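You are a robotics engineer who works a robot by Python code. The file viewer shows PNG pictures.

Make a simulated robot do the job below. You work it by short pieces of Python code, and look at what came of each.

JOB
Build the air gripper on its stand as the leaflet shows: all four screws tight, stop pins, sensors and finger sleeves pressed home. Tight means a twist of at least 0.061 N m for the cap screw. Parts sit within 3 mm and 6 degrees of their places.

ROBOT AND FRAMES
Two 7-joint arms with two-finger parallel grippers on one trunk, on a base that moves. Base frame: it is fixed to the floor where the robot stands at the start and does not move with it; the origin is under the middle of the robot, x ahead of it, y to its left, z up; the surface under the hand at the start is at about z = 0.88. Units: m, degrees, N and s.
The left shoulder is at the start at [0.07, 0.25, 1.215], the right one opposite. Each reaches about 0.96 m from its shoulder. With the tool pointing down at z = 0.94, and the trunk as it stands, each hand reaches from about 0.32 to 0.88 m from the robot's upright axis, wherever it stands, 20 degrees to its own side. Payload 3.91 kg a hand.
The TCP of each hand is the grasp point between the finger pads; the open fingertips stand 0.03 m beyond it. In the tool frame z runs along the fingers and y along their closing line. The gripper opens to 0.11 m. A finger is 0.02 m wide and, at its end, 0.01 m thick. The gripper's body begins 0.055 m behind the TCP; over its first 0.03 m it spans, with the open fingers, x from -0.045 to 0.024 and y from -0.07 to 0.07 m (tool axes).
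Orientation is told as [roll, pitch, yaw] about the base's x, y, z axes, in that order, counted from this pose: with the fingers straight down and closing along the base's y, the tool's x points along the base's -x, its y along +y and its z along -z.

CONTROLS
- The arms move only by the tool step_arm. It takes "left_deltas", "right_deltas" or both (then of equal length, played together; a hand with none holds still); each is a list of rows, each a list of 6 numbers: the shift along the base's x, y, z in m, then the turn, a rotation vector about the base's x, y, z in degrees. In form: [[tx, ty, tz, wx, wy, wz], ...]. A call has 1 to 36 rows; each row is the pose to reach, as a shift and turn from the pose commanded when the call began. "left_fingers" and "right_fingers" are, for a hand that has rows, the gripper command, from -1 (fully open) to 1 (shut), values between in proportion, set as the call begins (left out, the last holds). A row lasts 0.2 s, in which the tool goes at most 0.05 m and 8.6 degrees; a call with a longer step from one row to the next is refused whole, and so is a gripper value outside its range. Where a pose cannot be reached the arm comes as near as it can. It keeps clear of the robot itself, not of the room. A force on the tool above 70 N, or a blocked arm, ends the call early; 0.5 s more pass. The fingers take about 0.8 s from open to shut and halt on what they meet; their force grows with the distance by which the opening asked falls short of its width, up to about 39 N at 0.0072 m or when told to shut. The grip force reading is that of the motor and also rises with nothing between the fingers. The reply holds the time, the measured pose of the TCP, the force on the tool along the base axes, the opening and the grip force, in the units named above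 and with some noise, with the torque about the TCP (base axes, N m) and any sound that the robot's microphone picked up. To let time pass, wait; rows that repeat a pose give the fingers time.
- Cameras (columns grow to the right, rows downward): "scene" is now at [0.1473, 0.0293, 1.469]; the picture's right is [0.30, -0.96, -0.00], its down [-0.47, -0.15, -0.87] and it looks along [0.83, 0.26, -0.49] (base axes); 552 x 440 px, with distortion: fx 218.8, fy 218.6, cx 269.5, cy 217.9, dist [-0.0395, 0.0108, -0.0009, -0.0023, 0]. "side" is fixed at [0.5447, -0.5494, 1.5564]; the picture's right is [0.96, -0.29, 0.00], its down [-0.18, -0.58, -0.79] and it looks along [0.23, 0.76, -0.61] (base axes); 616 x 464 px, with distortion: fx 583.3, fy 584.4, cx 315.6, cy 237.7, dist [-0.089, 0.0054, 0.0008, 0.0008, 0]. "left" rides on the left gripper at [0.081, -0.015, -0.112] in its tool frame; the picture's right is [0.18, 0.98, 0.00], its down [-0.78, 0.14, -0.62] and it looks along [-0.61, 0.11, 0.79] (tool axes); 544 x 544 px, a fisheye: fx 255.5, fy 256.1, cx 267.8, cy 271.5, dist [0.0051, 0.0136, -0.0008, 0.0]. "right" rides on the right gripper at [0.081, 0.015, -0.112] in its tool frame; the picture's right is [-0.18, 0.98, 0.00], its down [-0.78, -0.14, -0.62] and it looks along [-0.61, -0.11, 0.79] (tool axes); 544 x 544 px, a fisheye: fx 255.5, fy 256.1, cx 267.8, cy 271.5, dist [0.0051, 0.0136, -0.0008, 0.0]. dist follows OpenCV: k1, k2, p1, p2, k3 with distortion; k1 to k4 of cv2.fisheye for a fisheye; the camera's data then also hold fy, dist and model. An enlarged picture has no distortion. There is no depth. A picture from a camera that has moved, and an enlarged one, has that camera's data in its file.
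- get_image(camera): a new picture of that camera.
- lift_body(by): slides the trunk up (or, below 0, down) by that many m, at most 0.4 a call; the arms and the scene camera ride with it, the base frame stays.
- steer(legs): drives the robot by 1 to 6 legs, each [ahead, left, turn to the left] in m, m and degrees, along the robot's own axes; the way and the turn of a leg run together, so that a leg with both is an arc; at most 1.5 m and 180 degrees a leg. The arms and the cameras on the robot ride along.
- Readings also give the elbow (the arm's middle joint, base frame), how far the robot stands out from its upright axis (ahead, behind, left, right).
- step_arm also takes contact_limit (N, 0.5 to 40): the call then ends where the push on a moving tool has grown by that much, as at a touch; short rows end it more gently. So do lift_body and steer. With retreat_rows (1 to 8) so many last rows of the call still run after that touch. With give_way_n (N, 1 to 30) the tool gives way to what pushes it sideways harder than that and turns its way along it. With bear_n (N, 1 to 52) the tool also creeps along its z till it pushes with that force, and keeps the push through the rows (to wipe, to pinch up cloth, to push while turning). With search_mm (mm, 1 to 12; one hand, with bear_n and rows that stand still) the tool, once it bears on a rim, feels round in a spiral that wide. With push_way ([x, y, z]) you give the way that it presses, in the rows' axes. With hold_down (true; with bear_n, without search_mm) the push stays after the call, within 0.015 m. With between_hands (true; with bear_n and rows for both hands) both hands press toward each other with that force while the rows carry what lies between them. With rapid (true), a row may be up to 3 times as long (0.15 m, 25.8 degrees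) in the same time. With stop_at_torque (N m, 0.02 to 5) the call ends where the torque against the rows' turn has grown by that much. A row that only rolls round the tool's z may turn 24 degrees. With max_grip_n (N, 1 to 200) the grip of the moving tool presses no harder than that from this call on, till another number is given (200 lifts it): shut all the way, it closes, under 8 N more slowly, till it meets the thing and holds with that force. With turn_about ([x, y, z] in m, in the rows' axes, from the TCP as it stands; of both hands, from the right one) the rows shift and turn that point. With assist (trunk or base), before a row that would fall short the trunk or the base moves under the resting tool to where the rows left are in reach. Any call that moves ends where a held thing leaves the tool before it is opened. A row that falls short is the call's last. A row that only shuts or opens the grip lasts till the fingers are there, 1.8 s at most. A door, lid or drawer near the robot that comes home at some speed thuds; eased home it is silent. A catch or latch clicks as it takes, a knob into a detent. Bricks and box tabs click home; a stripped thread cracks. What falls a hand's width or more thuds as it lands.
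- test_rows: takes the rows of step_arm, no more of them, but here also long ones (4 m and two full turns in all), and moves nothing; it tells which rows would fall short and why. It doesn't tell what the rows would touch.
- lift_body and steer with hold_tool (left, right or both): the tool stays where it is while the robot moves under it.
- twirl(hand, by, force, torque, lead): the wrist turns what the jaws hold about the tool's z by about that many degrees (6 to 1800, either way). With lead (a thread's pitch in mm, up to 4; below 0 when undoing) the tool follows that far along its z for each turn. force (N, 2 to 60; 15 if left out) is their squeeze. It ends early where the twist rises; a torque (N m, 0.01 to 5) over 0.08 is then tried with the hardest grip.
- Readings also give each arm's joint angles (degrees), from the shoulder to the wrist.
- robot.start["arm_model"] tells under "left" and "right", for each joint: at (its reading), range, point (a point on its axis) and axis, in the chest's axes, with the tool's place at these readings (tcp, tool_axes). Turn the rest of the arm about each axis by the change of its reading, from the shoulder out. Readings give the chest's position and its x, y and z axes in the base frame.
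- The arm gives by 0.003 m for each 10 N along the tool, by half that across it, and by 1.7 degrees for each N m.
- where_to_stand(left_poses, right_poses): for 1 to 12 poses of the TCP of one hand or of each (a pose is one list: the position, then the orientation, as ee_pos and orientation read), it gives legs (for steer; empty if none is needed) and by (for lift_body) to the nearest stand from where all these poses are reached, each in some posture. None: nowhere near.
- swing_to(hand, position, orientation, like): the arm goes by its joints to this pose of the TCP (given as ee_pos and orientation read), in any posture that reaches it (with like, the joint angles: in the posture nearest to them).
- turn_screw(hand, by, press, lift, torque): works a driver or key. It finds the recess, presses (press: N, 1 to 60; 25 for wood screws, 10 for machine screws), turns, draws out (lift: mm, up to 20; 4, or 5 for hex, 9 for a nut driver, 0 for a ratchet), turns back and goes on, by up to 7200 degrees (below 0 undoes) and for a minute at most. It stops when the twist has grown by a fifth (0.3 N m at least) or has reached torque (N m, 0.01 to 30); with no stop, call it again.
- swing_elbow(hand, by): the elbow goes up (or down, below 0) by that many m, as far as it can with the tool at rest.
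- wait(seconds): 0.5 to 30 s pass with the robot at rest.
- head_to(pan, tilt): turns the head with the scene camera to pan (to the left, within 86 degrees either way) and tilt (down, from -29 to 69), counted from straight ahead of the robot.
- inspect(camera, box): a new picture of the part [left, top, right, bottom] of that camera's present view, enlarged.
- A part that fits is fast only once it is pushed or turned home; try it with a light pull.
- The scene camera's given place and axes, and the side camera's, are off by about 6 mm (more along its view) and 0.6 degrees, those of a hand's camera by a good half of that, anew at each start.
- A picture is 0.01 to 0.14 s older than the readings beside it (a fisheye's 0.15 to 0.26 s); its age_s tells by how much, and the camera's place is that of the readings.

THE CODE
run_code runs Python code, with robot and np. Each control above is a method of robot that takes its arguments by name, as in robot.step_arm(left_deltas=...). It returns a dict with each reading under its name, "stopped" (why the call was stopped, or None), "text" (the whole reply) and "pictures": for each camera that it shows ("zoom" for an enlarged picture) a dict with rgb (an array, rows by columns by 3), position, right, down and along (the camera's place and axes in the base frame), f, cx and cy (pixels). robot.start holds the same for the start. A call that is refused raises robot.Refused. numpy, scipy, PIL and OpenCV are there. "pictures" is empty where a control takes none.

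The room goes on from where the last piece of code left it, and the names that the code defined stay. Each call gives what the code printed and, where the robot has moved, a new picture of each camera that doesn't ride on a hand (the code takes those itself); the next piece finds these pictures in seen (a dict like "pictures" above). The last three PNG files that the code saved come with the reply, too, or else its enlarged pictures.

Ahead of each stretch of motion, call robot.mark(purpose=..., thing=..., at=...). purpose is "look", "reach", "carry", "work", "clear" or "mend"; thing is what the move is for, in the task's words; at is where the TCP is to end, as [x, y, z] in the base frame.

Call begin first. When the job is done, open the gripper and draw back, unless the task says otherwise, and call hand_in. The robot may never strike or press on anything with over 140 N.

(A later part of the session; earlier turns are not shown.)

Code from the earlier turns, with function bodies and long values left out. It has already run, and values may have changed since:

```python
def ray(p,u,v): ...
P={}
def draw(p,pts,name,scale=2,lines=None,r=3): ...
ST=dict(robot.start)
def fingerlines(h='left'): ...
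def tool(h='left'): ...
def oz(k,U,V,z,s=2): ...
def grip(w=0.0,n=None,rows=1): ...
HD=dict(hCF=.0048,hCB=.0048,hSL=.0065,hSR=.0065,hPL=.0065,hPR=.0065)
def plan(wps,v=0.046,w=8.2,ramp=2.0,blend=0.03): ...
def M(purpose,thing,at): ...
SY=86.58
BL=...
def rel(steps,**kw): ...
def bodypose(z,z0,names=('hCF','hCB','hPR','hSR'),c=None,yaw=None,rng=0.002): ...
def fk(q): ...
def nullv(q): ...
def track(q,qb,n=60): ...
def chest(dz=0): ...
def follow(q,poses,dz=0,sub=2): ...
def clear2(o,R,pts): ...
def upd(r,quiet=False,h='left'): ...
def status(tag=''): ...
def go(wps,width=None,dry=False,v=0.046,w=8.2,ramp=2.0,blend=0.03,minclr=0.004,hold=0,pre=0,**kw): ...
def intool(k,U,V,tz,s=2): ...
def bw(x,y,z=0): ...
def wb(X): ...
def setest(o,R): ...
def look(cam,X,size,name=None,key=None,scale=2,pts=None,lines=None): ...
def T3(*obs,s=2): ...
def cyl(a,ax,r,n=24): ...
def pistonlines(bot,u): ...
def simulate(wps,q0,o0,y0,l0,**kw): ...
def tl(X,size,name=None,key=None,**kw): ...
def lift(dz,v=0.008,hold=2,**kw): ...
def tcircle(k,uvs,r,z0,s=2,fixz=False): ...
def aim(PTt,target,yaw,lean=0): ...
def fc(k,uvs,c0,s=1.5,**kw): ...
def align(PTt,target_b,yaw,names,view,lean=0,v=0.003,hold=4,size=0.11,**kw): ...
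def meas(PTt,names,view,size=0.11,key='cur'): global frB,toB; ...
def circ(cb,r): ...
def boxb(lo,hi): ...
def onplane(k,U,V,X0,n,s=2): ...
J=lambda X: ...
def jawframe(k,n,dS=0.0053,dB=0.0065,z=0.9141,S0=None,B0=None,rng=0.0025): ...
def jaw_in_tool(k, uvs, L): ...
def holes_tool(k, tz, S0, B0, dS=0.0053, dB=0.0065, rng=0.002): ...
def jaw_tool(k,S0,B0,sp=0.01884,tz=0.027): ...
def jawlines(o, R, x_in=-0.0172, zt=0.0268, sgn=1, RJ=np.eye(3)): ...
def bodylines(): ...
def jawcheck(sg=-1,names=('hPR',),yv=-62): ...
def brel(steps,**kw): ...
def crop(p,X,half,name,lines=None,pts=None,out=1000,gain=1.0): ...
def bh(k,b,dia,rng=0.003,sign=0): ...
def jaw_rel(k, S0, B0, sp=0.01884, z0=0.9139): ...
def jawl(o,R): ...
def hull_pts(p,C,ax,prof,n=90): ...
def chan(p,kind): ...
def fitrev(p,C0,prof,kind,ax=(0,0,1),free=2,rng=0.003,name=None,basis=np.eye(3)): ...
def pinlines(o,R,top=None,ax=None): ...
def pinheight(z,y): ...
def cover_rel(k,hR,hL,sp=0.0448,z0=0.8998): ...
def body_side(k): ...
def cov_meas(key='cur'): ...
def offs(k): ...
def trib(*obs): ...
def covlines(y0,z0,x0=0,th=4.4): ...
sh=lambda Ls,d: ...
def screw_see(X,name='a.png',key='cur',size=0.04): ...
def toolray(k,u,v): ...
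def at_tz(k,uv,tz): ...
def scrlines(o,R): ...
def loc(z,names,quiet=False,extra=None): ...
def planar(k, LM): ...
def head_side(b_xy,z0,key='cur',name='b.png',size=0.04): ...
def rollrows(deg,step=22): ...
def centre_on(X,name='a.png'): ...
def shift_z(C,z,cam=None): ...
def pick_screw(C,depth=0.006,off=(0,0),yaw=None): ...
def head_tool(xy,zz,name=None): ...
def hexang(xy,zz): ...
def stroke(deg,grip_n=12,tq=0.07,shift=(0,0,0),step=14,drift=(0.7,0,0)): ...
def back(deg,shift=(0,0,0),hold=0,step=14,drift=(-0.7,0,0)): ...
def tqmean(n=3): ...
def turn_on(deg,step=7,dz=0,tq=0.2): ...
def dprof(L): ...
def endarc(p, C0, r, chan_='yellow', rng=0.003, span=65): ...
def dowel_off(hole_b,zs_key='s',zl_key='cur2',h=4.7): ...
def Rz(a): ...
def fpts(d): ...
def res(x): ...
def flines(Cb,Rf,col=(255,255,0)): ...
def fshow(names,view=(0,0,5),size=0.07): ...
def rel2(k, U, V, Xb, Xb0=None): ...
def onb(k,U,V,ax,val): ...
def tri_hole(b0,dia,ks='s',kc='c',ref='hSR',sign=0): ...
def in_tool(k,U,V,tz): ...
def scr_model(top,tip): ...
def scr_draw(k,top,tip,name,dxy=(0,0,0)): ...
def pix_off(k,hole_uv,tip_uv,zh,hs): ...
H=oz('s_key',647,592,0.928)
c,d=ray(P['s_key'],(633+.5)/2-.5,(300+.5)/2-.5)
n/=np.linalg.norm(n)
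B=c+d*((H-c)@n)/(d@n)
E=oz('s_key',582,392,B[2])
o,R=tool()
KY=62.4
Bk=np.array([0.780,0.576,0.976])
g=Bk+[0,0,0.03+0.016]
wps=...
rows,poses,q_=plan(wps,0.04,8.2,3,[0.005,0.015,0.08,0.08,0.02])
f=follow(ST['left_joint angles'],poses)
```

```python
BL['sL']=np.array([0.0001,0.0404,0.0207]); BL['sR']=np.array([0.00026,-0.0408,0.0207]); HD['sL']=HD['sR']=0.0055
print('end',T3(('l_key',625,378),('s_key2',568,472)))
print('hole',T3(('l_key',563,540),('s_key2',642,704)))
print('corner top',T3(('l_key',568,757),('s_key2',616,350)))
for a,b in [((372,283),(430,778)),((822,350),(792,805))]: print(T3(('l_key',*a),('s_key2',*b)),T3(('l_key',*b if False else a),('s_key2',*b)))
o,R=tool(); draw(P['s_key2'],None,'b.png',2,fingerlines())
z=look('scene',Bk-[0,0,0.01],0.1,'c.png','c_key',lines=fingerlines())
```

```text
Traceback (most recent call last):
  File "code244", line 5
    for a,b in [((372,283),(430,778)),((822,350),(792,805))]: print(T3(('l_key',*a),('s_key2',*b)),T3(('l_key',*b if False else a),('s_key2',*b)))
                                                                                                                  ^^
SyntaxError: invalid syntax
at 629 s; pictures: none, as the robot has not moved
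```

```python
BL['sL']=np.array([0.0001,0.0404,0.0207]); BL['sR']=np.array([0.00026,-0.0408,0.0207]); HD['sL']=HD['sR']=0.0055
print('end',T3(('l_key',625,378),('s_key2',568,472)))
print('hole',T3(('l_key',563,540),('s_key2',642,704)))
print('corner top',T3(('l_key',568,757),('s_key2',616,350)))
for a,b in [((362,288),(430,778)),((820,350),(792,805))]: print(T3(('l_key',*a),('s_key2',*b)))
o,R=tool(); draw(P['s_key2'],None,'b.png',2,fingerlines())
z=look('scene',Bk-[0,0,0.01],0.1,'c.png','c_key',lines=fingerlines())
```

```text
end (array([0.7662, 0.5508, 0.9756]), [np.float64(0.28), np.float64(0.28)])
hole (array([0.7808, 0.5821, 0.9232]), [np.float64(0.21), np.float64(0.21)])
corner top (array([0.7798, 0.5807, 0.9763]), [np.float64(0.04), np.float64(0.04)])
(array([0.7676, 0.5487, 0.9377]), [np.float64(21.98), np.float64(21.98)])
(array([0.7723, 0.5629, 0.9226]), [np.float64(24.05), np.float64(24.05)])
at 629 s; pictures: b.png, c.png
```

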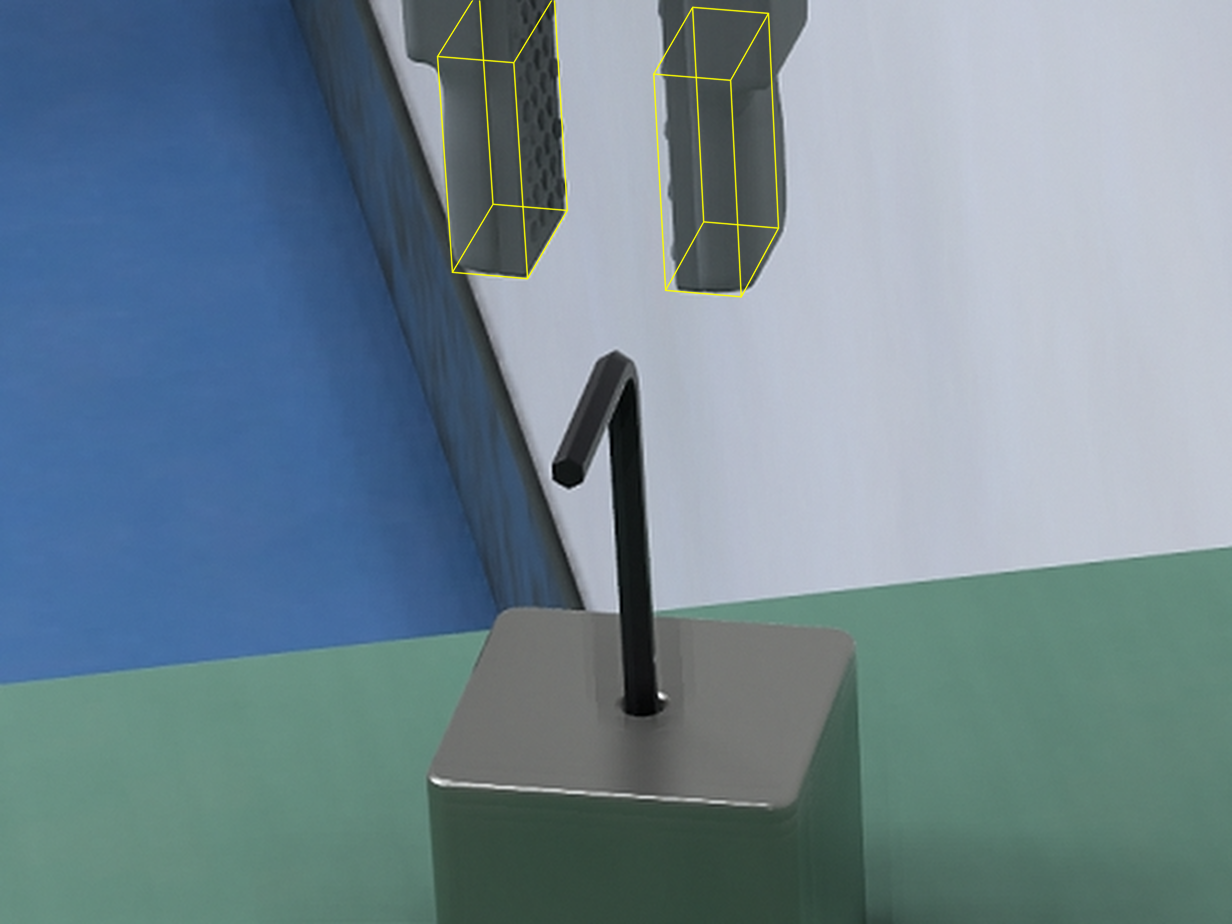

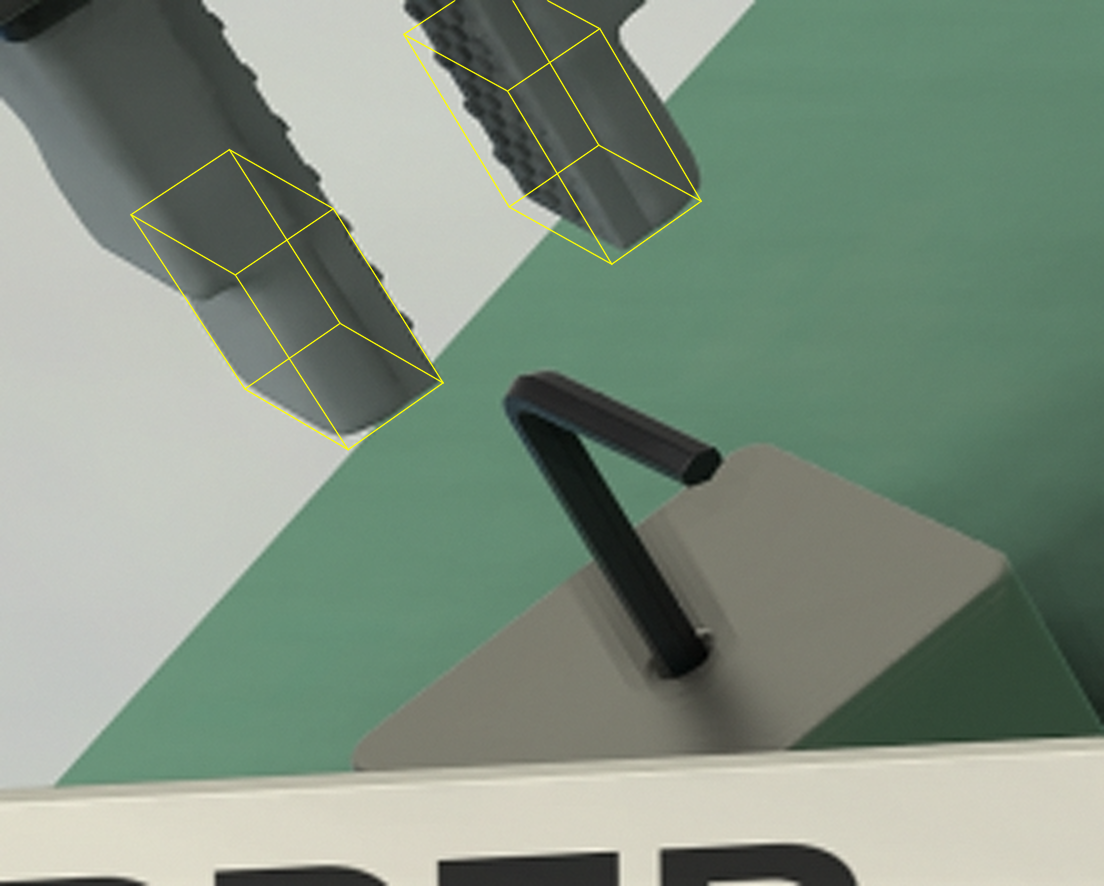

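```python
Kc=np.array([0.7802,0.5806,0.9752]); KY=65
g=Kc+[0,0,0.003]; M('reach','hex key',g)
go([(g+[0,0,0.03],KY,0),(g,KY,0)],v=0.009,hold=4)
z=look('left',Kc-[0,0,0.02],0.09,'a.png','l_key3',lines=fingerlines())
zs=look('side',Kc-[0,0,0.015],0.10,'b.png','s_key3',lines=fingerlines())
z=look('scene',Kc-[0,0,0.015],0.09,'c.png','c_key3',lines=fingerlines())
```

```text
t 631.7  | pos [0.7797 0.5805 0.9797] F [0.6, -0.8, -0.6] mean [0.33, 0.11, 0.02] T [-0.01, 0.01, -0.04] w 0.0183 g 0.1
  tool [0.7797 0.5801 0.979 ] tipz 0.9490 yaw 64.99 lean -0.23 side -0.03 clr [0.06  0.127 0.14 ] J [  81   79 -116   58  -71   60 -121]
   miss mm [-0.49 -0.48  0.79]
at 632 s; pictures: scene, side, a.png, b.png, c.png
```

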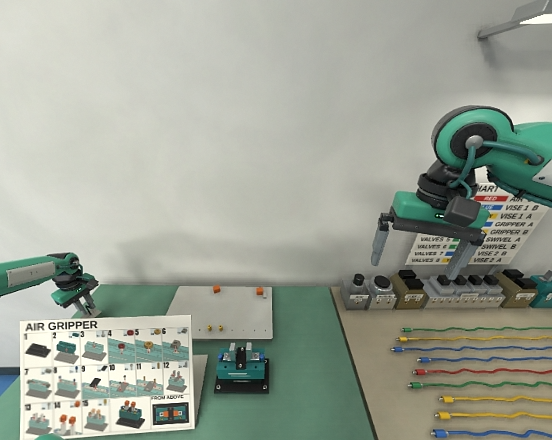

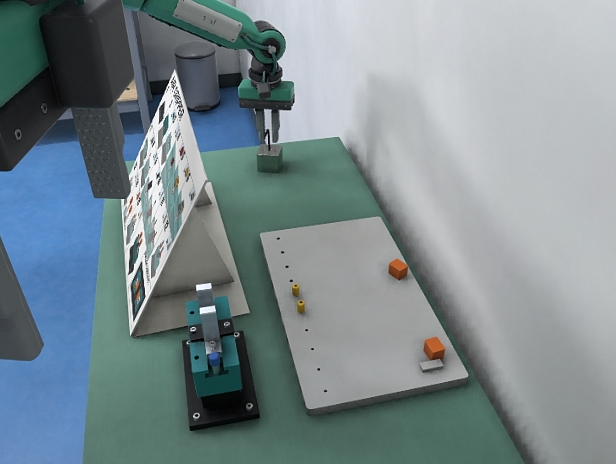

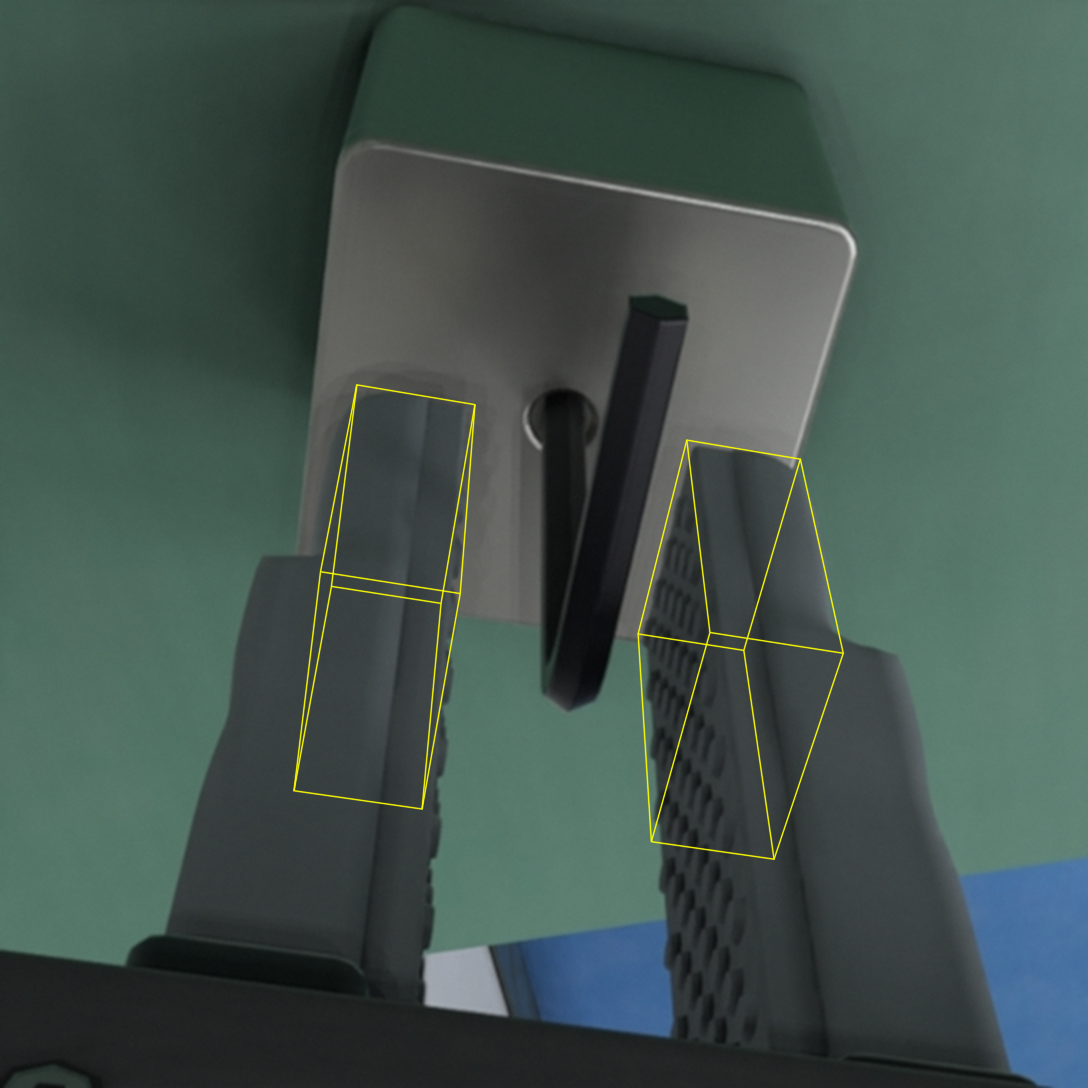

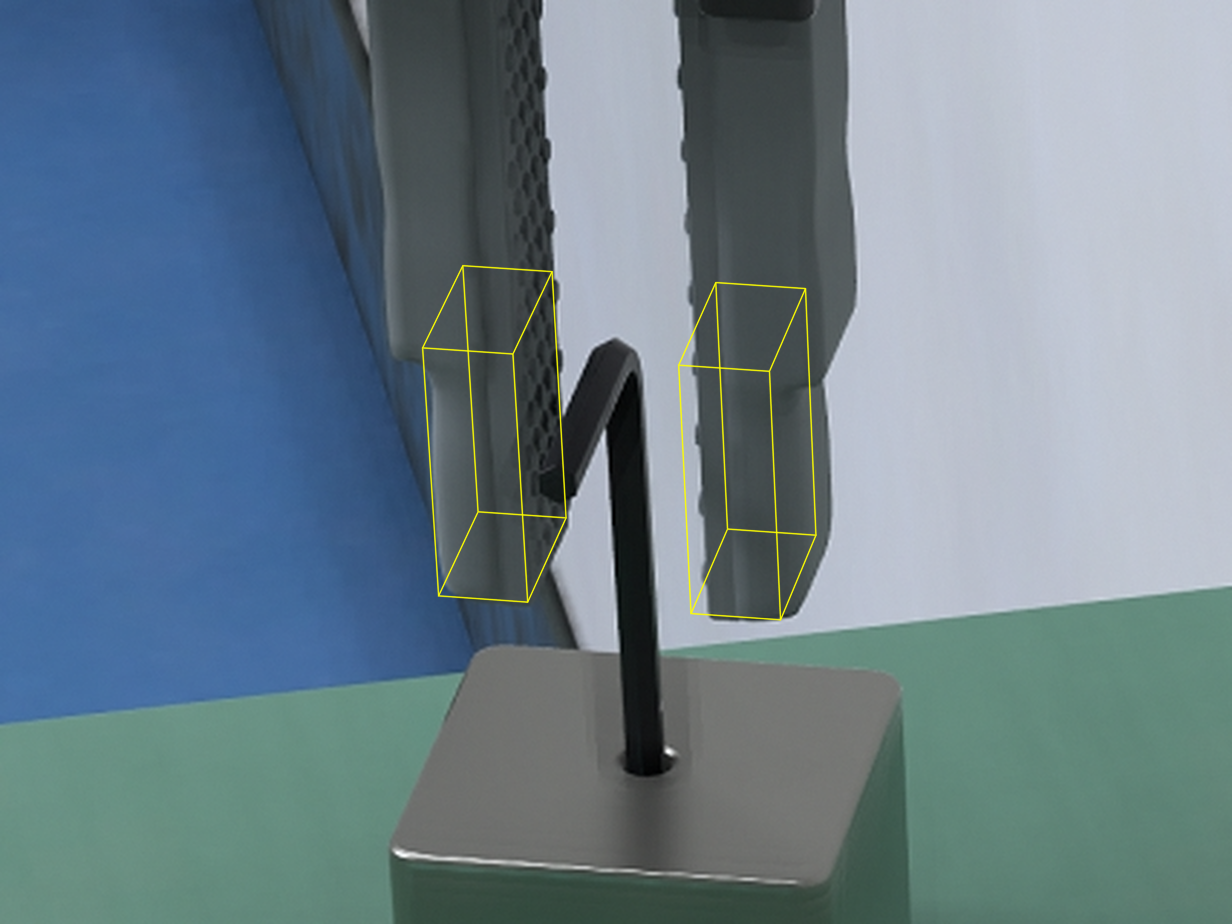

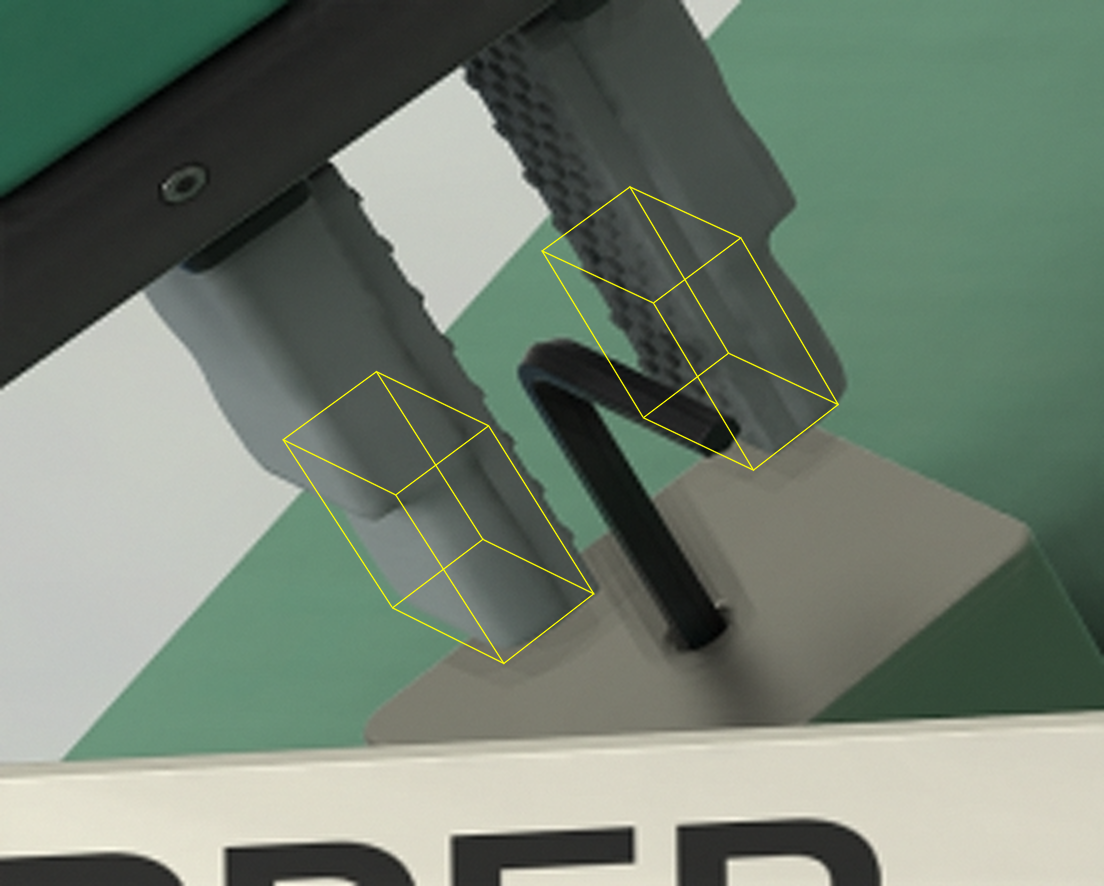

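```python
status()
```

```text
  tool [0.7797 0.5801 0.979 ] tipz 0.9490 yaw 64.99 lean -0.23 side -0.03 clr [0.06  0.127 0.14 ] J [  81   79 -116   58  -71   60 -121]
at 632 s; pictures: none, as the robot has not moved
```

```python
o,R=tool()
z=tl([0,0,0.015],0.11,'a.png','k0',lines=fingerlines())
z=look('side',o+[0,0,-0.03],0.16,'b.png','k0s')
z=look('scene',o+[0,0,-0.03],0.2,'c.png','k0c')
print(ST['left_width'])
```

```text
0.0183
at 632 s; pictures: a.png, b.png, c.png
```

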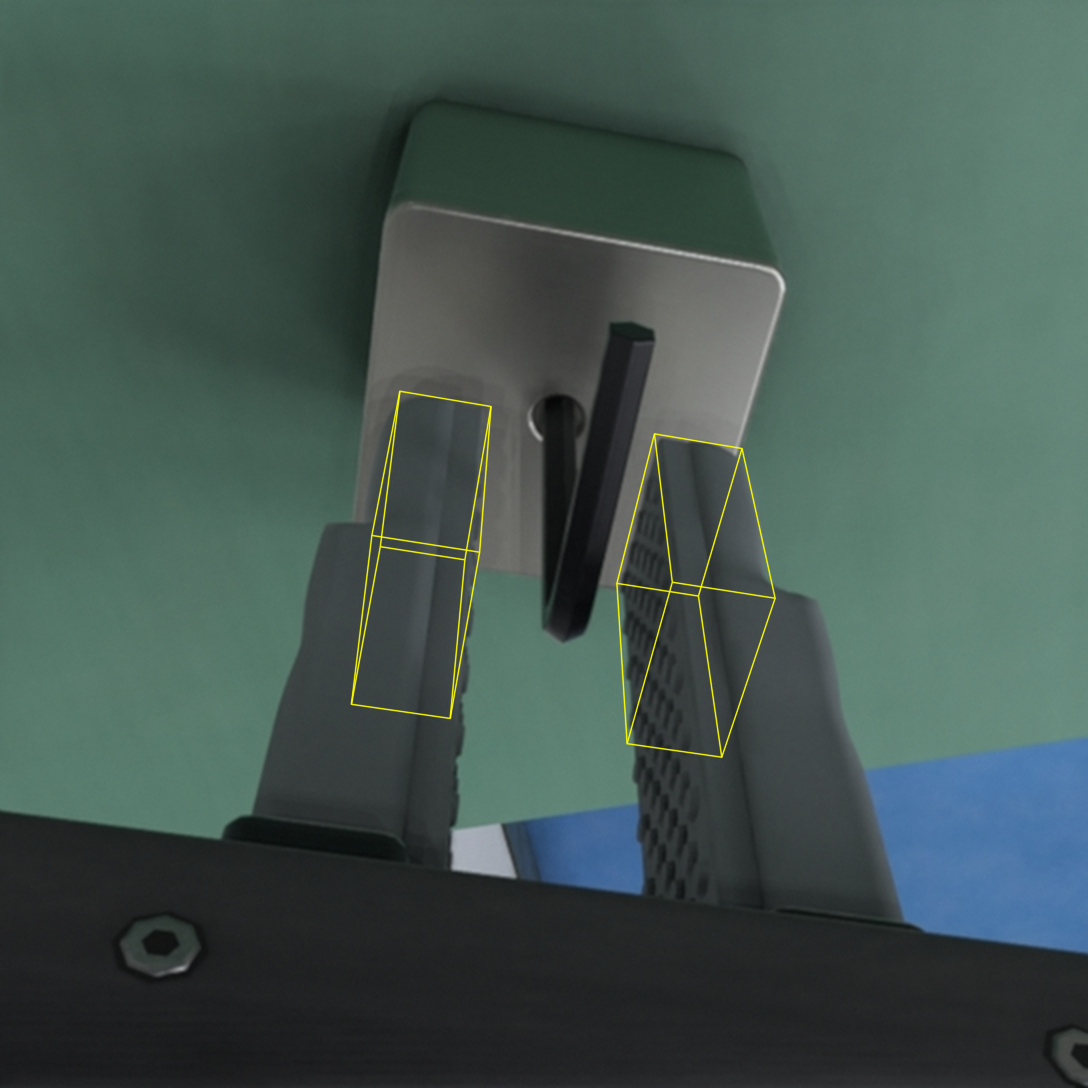

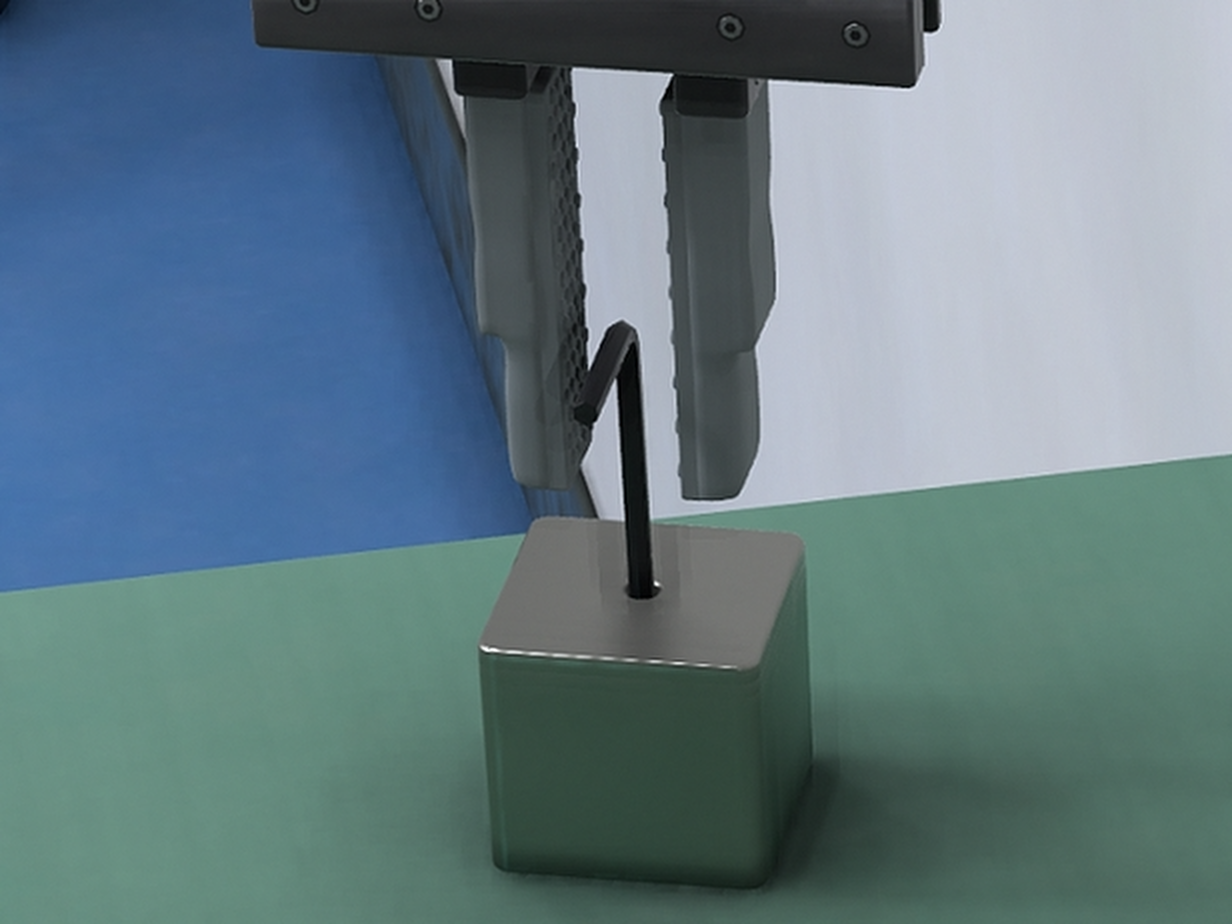

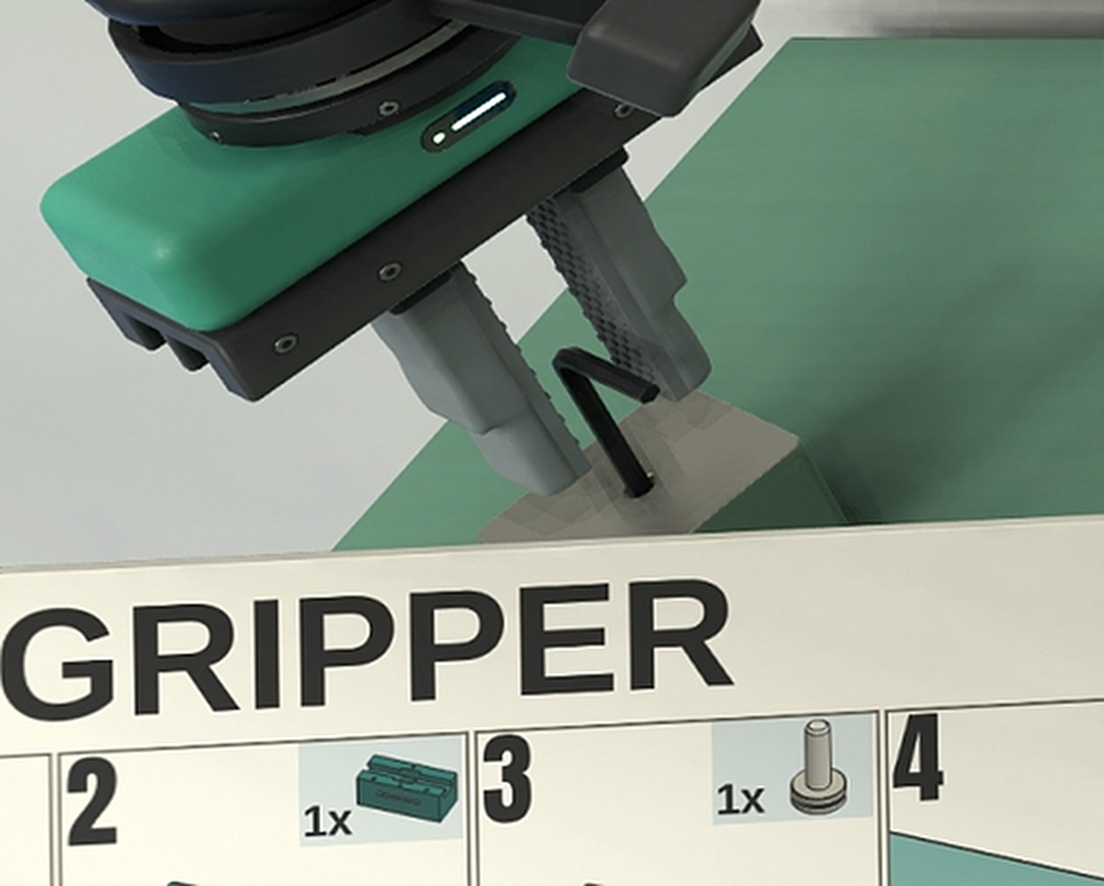

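```python
grip(0,200)
z=tl([0,0,0.015],0.11,'a.png','k1',lines=fingerlines())
z=look('side',tool()[0]+[0,0,-0.03],0.16,'b.png','k1s')
print(ST['left_width'],ST['left_ft_force'])
```

```text
t 632.3  | pos [0.7793 0.5801 0.98  ] F [-0.3, 0.2, 2.0] mean [-0.12, 0.19, 0.48] T [0.0, 0.03, -0.01] w 0.0033 g 39.4
  tool [0.7798 0.5802 0.9787] tipz 0.9487 yaw 65.01 lean 0.19 side 0.21 clr [0.061 0.127 0.14 ] J [  81   79 -117   58  -71   60 -120]
0.0033 [-0.3, 0.2, 2.0]
at 632 s; pictures: scene, side, a.png, b.png
```

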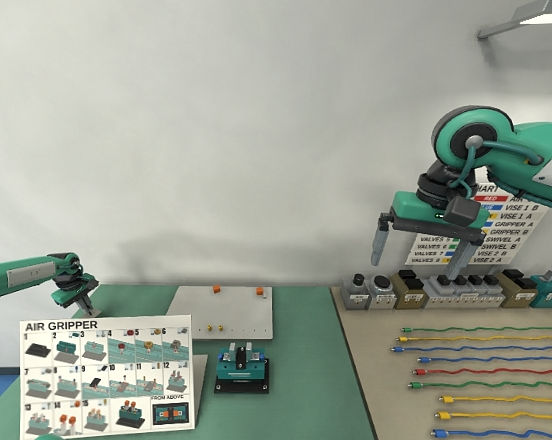

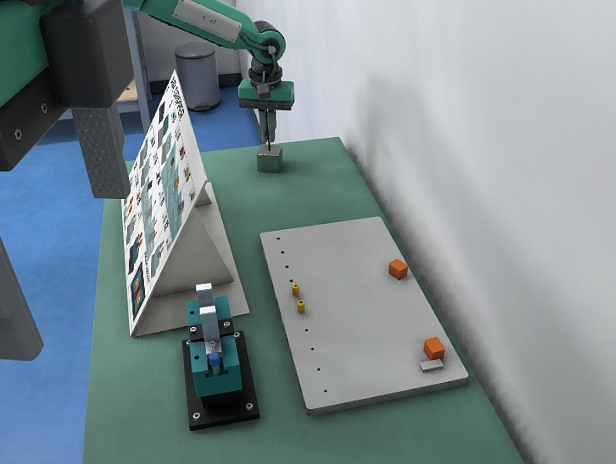

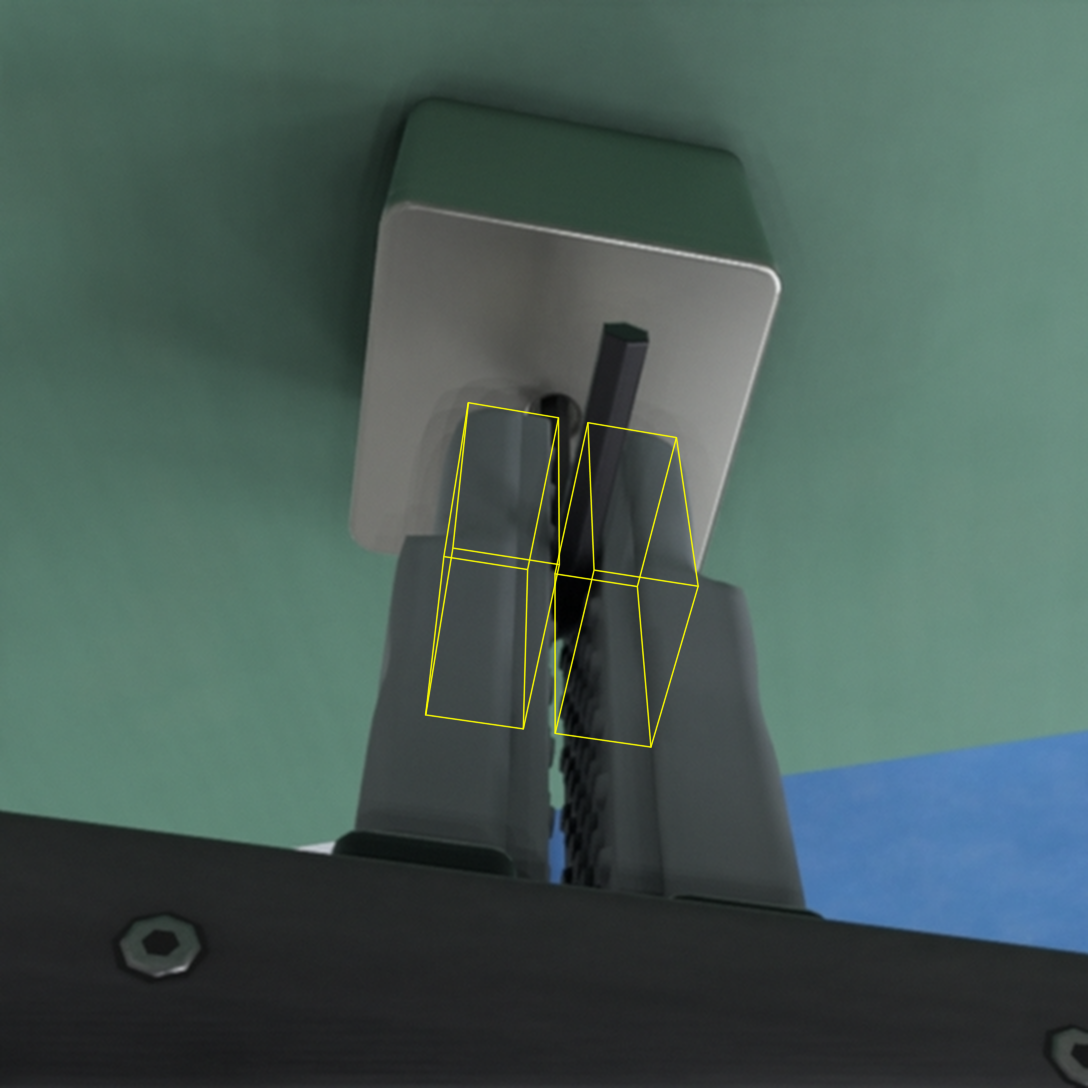

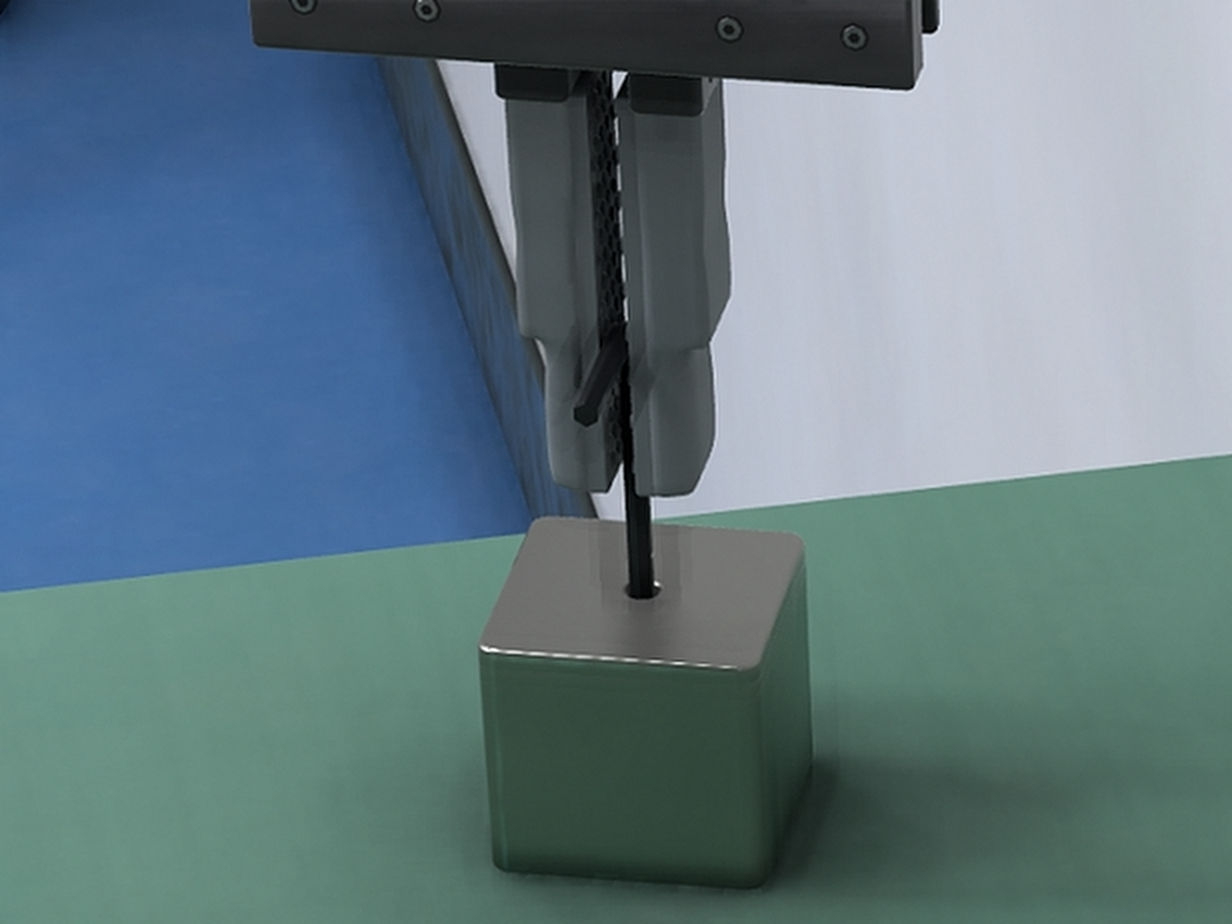

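```python
KEYPOSE=(tool()[0].copy(),tool()[1].copy(),list(ST['left_joint angles']),list(ST['left_ee_pos']))
o,R=tool()
M('carry','hex key',o+[0,0,0.06])
lift(0.06,v=0.009,hold=3)
o,R=tool()
z=tl([0,0,0.06],0.11,'a.png','k2')
z=look('side',o+[0,0,-0.05],0.14,'b.png','k2s')
z=look('scene',o+[0,0,-0.05],0.16,'c.png','k2c')
```

```text
t 634.8  | pos [0.7797 0.58   1.0397] F [0.3, -0.1, 0.2] mean [-0.53, -0.28, -0.24] T [-0.01, -0.01, 0.02] w 0.0033 g 39.2
  tool [0.7813 0.58   1.0399] tipz 1.0099 yaw 64.95 lean -0.23 side -0.43 clr [0.097 0.118 0.139] J [  88   84 -112   63  -78   68 -118]
   miss mm [ 1.45 -0.2   1.24]
at 635 s; pictures: scene, side, a.png, b.png, c.png
```

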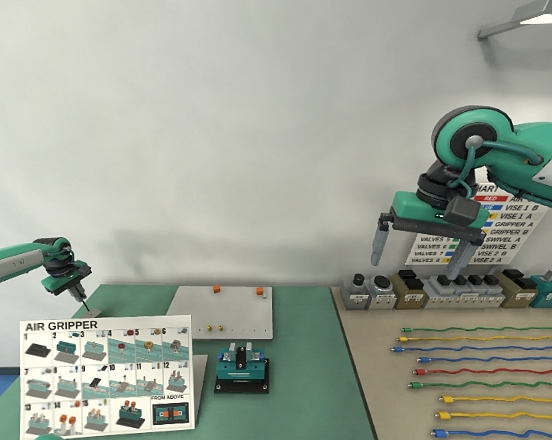

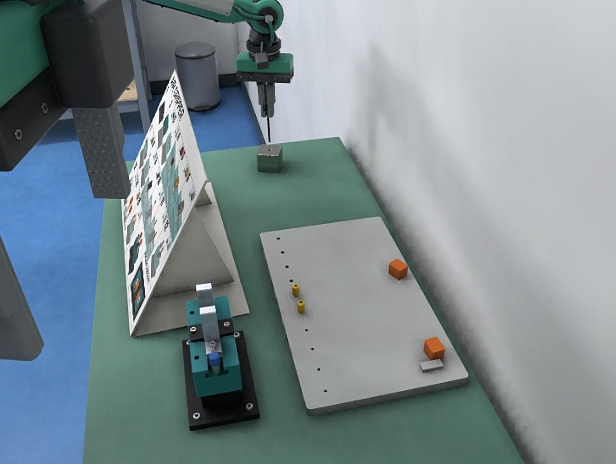

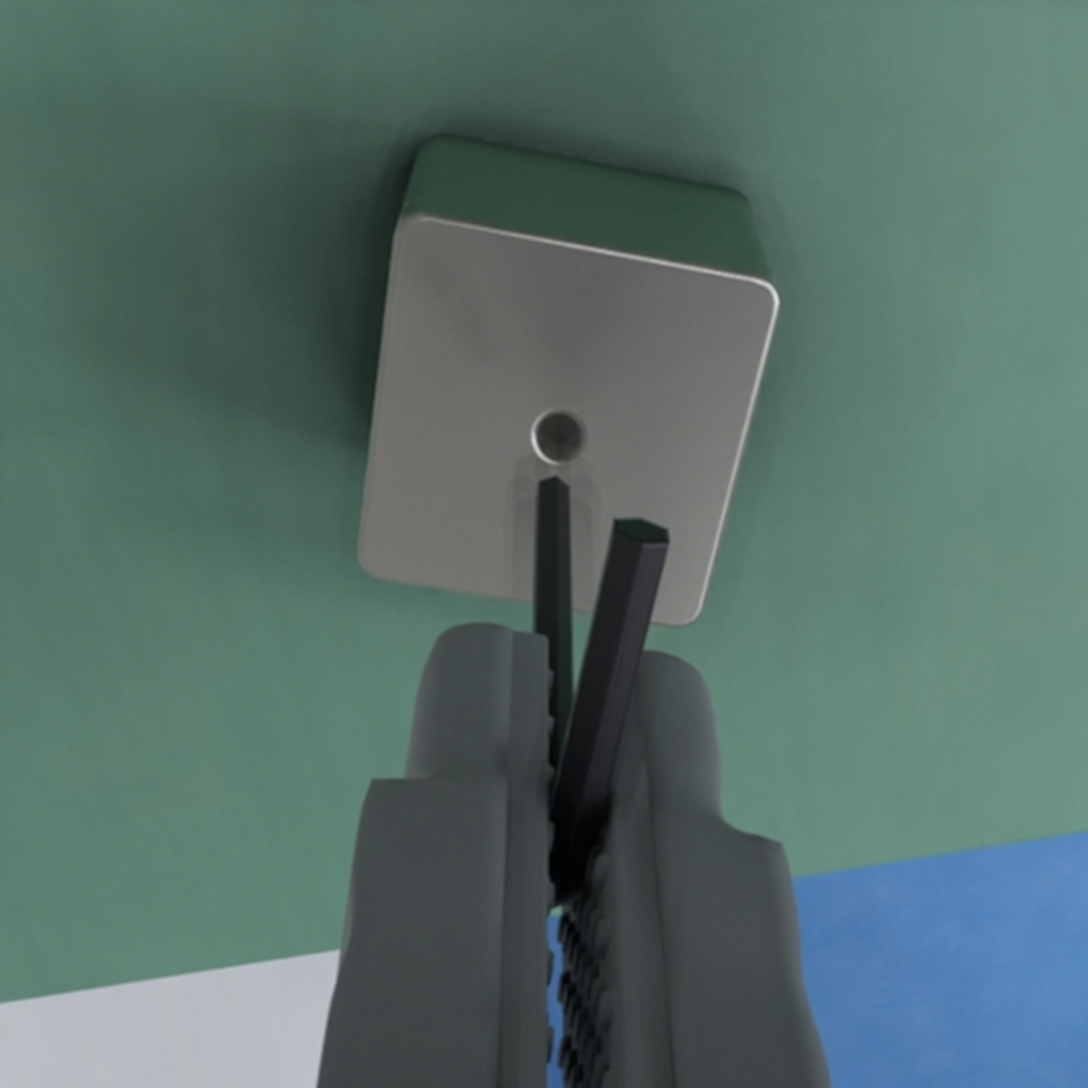

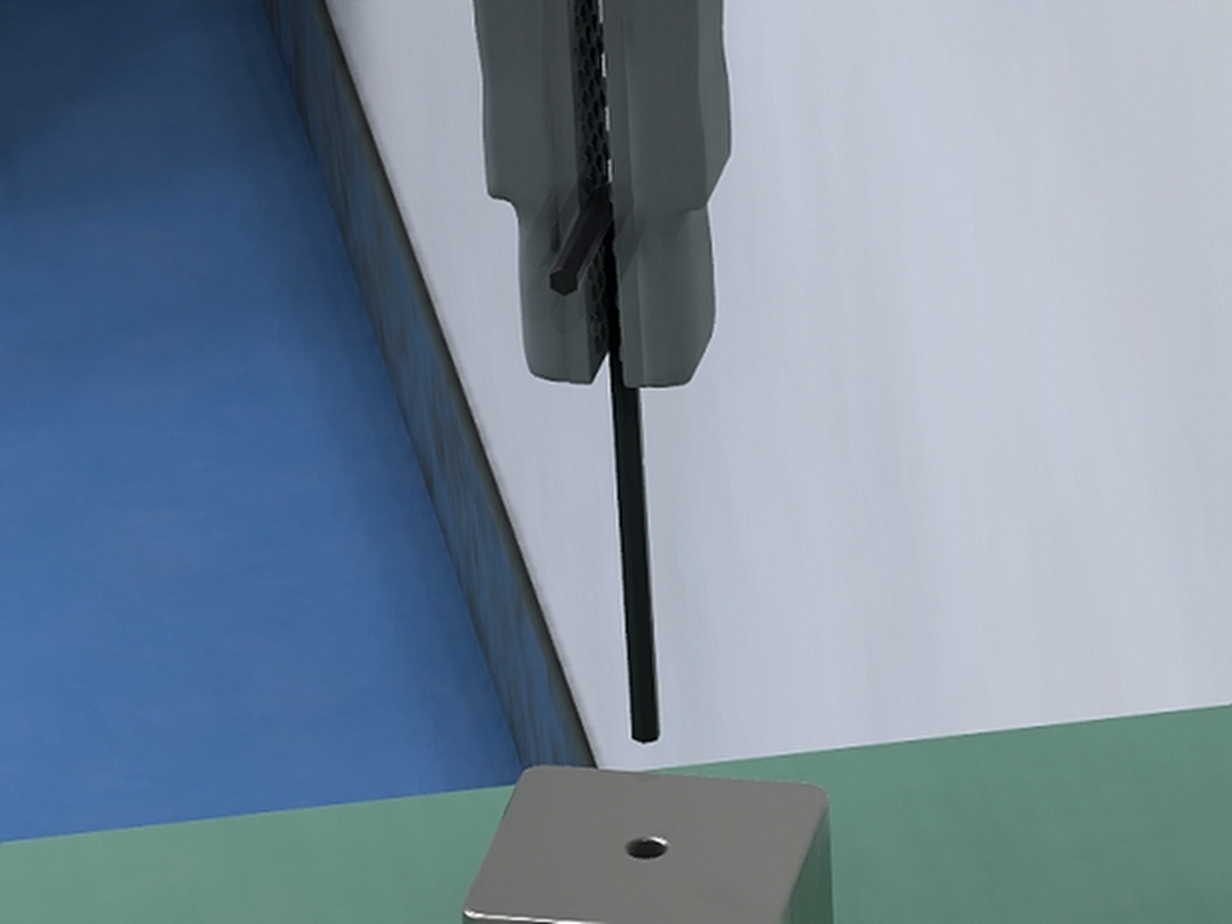

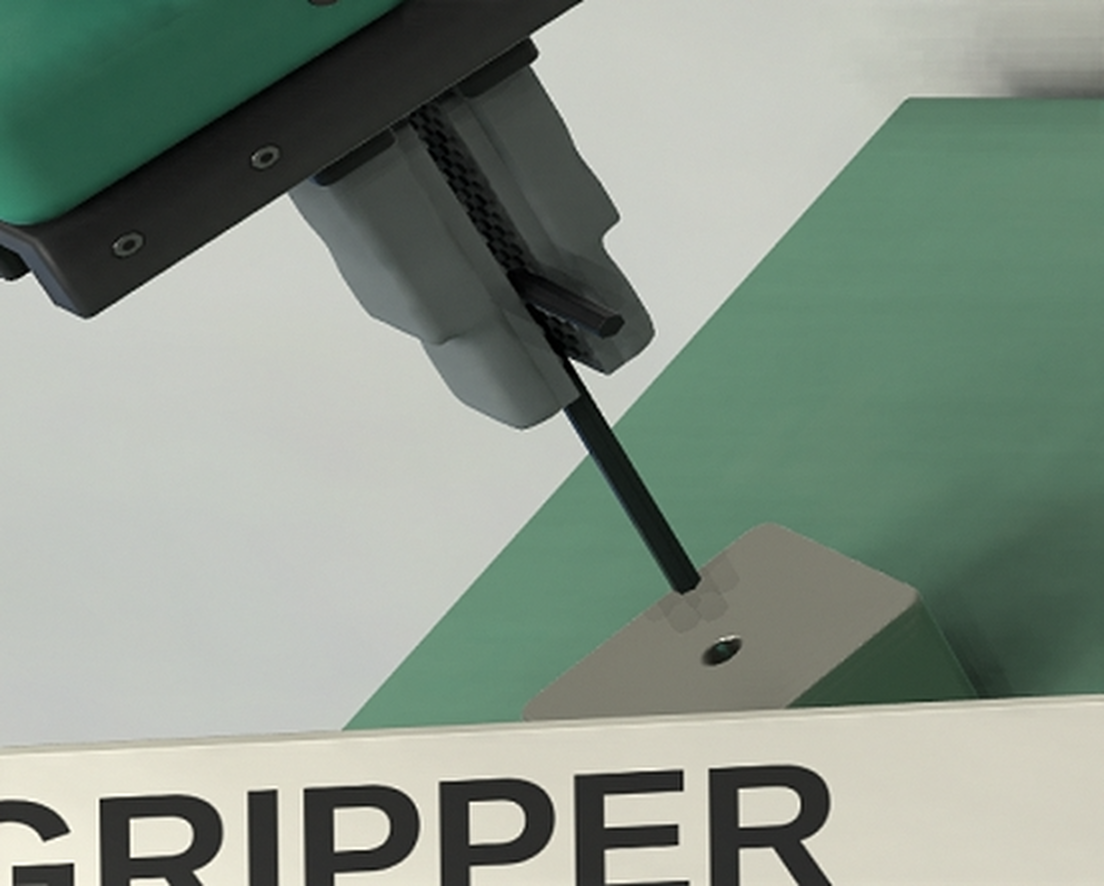

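```python
o,R=tool()
Hk=T3(('k2',558,436),('k2s',646,847),('k2c',721,650)); print('hole',Hk)
Tk=T3(('k2',554,488),('k2s',646,738),('k2c',686,584)); print('tip',Tk)
def first(x): return x[0] if isinstance(x,tuple) else x
Hk=first(Hk);Tk=first(Tk)
print('tip in tool',((Tk-o)@R*1e3).round(2))
# side+scene only, relative to hole
H2=first(T3(('k2s',646,847),('k2c',721,650))); T2=first(T3(('k2s',646,738),('k2c',686,584))); print(H2,T2,(T2-H2)*1e3)
for tz in (0.094,0.096,0.098,0.1): print(tz,(in_tool('k2',554,488,tz)*1e3).round(2))
E=first(T3(('k2',641,531),('k2s',564,281),('k2c',611,324))); print('short end in tool',((E-o)@R*1e3).round(2))
```

```text
hole (array([0.7819, 0.5829, 0.923 ]), [np.float64(0.56), np.float64(0.72), np.float64(0.65)])
tip (array([0.7824, 0.5824, 0.9426]), [np.float64(0.32), np.float64(0.49), np.float64(0.45)])
tip in tool [-3.08  0.68 97.31]
[0.7808 0.5809 0.9244] [0.7818 0.5812 0.9434] [ 1.0762  0.2644 18.9358]
0.094 [-2.11  0.43 94.  ]
0.096 [-2.9   0.58 96.  ]
0.098 [-3.69  0.73 98.  ]
0.1 [ -4.49   0.88 100.  ]
short end in tool [31.64  0.38  5.22]
at 635 s; pictures: none, as the robot has not moved
```

```python
KT=np.array([-0.0029,0.0006,0.0965])
print({k:(v*1e3).round(1) for k,v in BL.items()})
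for YK in (0,20,176.6):
    tgt=aim(KT,bw(0.1,40.4,20.7+14),YK)
    print(YK,tgt)
    wps=[(np.array([0.775,0.44,1.10]),65+(YK-65)*0.2),(np.array([0.72,0.09,1.15]),65+(YK-65)*0.75),(tgt+[0.004,0,0.03],YK),(tgt,YK)]
    rows,poses,q=plan(wps,0.032,8.2,3,[0.08,0.08,0.02])
    f=follow(ST['left_joint angles'],poses); print(len(rows),f[-1][0].round(0))
    go(wps,dry=True,v=0.032,ramp=3,blend=[0.08,0.08,0.02])
```

```text
{'hCF': array([-22.4,   0. ,   0. ]), 'hCB': array([22.4,  0. ,  0. ]), 'hSL': array([-22.4,  41.9,   0. ]), 'hSR': array([-22.4, -41.9,   0. ]), 'hPL': array([  0. ,  58.3, -14. ]), 'hPR': array([  0. , -58.3, -14. ]), 'jRs': array([  0.3, -40.2,   4.7]), 'jRb': array([  0.2, -21.5,   4.7]), 'jLs': array([ 0.3, 42.6,  4.7]), 'jLb': array([ 0.2, 23.6,  4.7]), 'cB': array([22.9,  0.8,  5. ]), 'cF': array([-22. ,   0.3,   5. ]), 'sF': array([-22.3,   0. ,   9.8]), 'sB': array([22.5,  0. ,  9.8]), 'fLs': array([-0.2, 41.8, 12.7]), 'fRs': array([  0.6, -41.1,  12.7]), 'sL': array([ 0.1, 40.4, 20.7]), 'sR': array([  0.3, -40.8,  20.7])}
0 [0.5689 0.0549 1.1106]
24 [  94.   56. -108.  130.  -98.   77.  -86.]
rows 24 min clr arm/hand/wall [0.098 0.029 0.138] reach 0.674 joint margin [73. 61. 35. 14. 66. 35. 55.]
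every row is in reach
20 [0.5693 0.0539 1.1106]
24 [  94.   56. -108.  130.  -98.   77.  -66.]
rows 24 min clr arm/hand/wall [0.098 0.036 0.138] reach 0.674 joint margin [72. 61. 35. 14. 66. 35. 55.]
every row is in reach
176.6 [0.5747 0.0559 1.1106]
24 [  94.   57. -108.  129.  -98.   77.   90.]
rows 24 min clr arm/hand/wall [0.098 0.028 0.123] reach 0.674 joint margin [72. 61. 35. 15. 66. 35. 56.]
every row is in reach
at 635 s; pictures: scene, side
```

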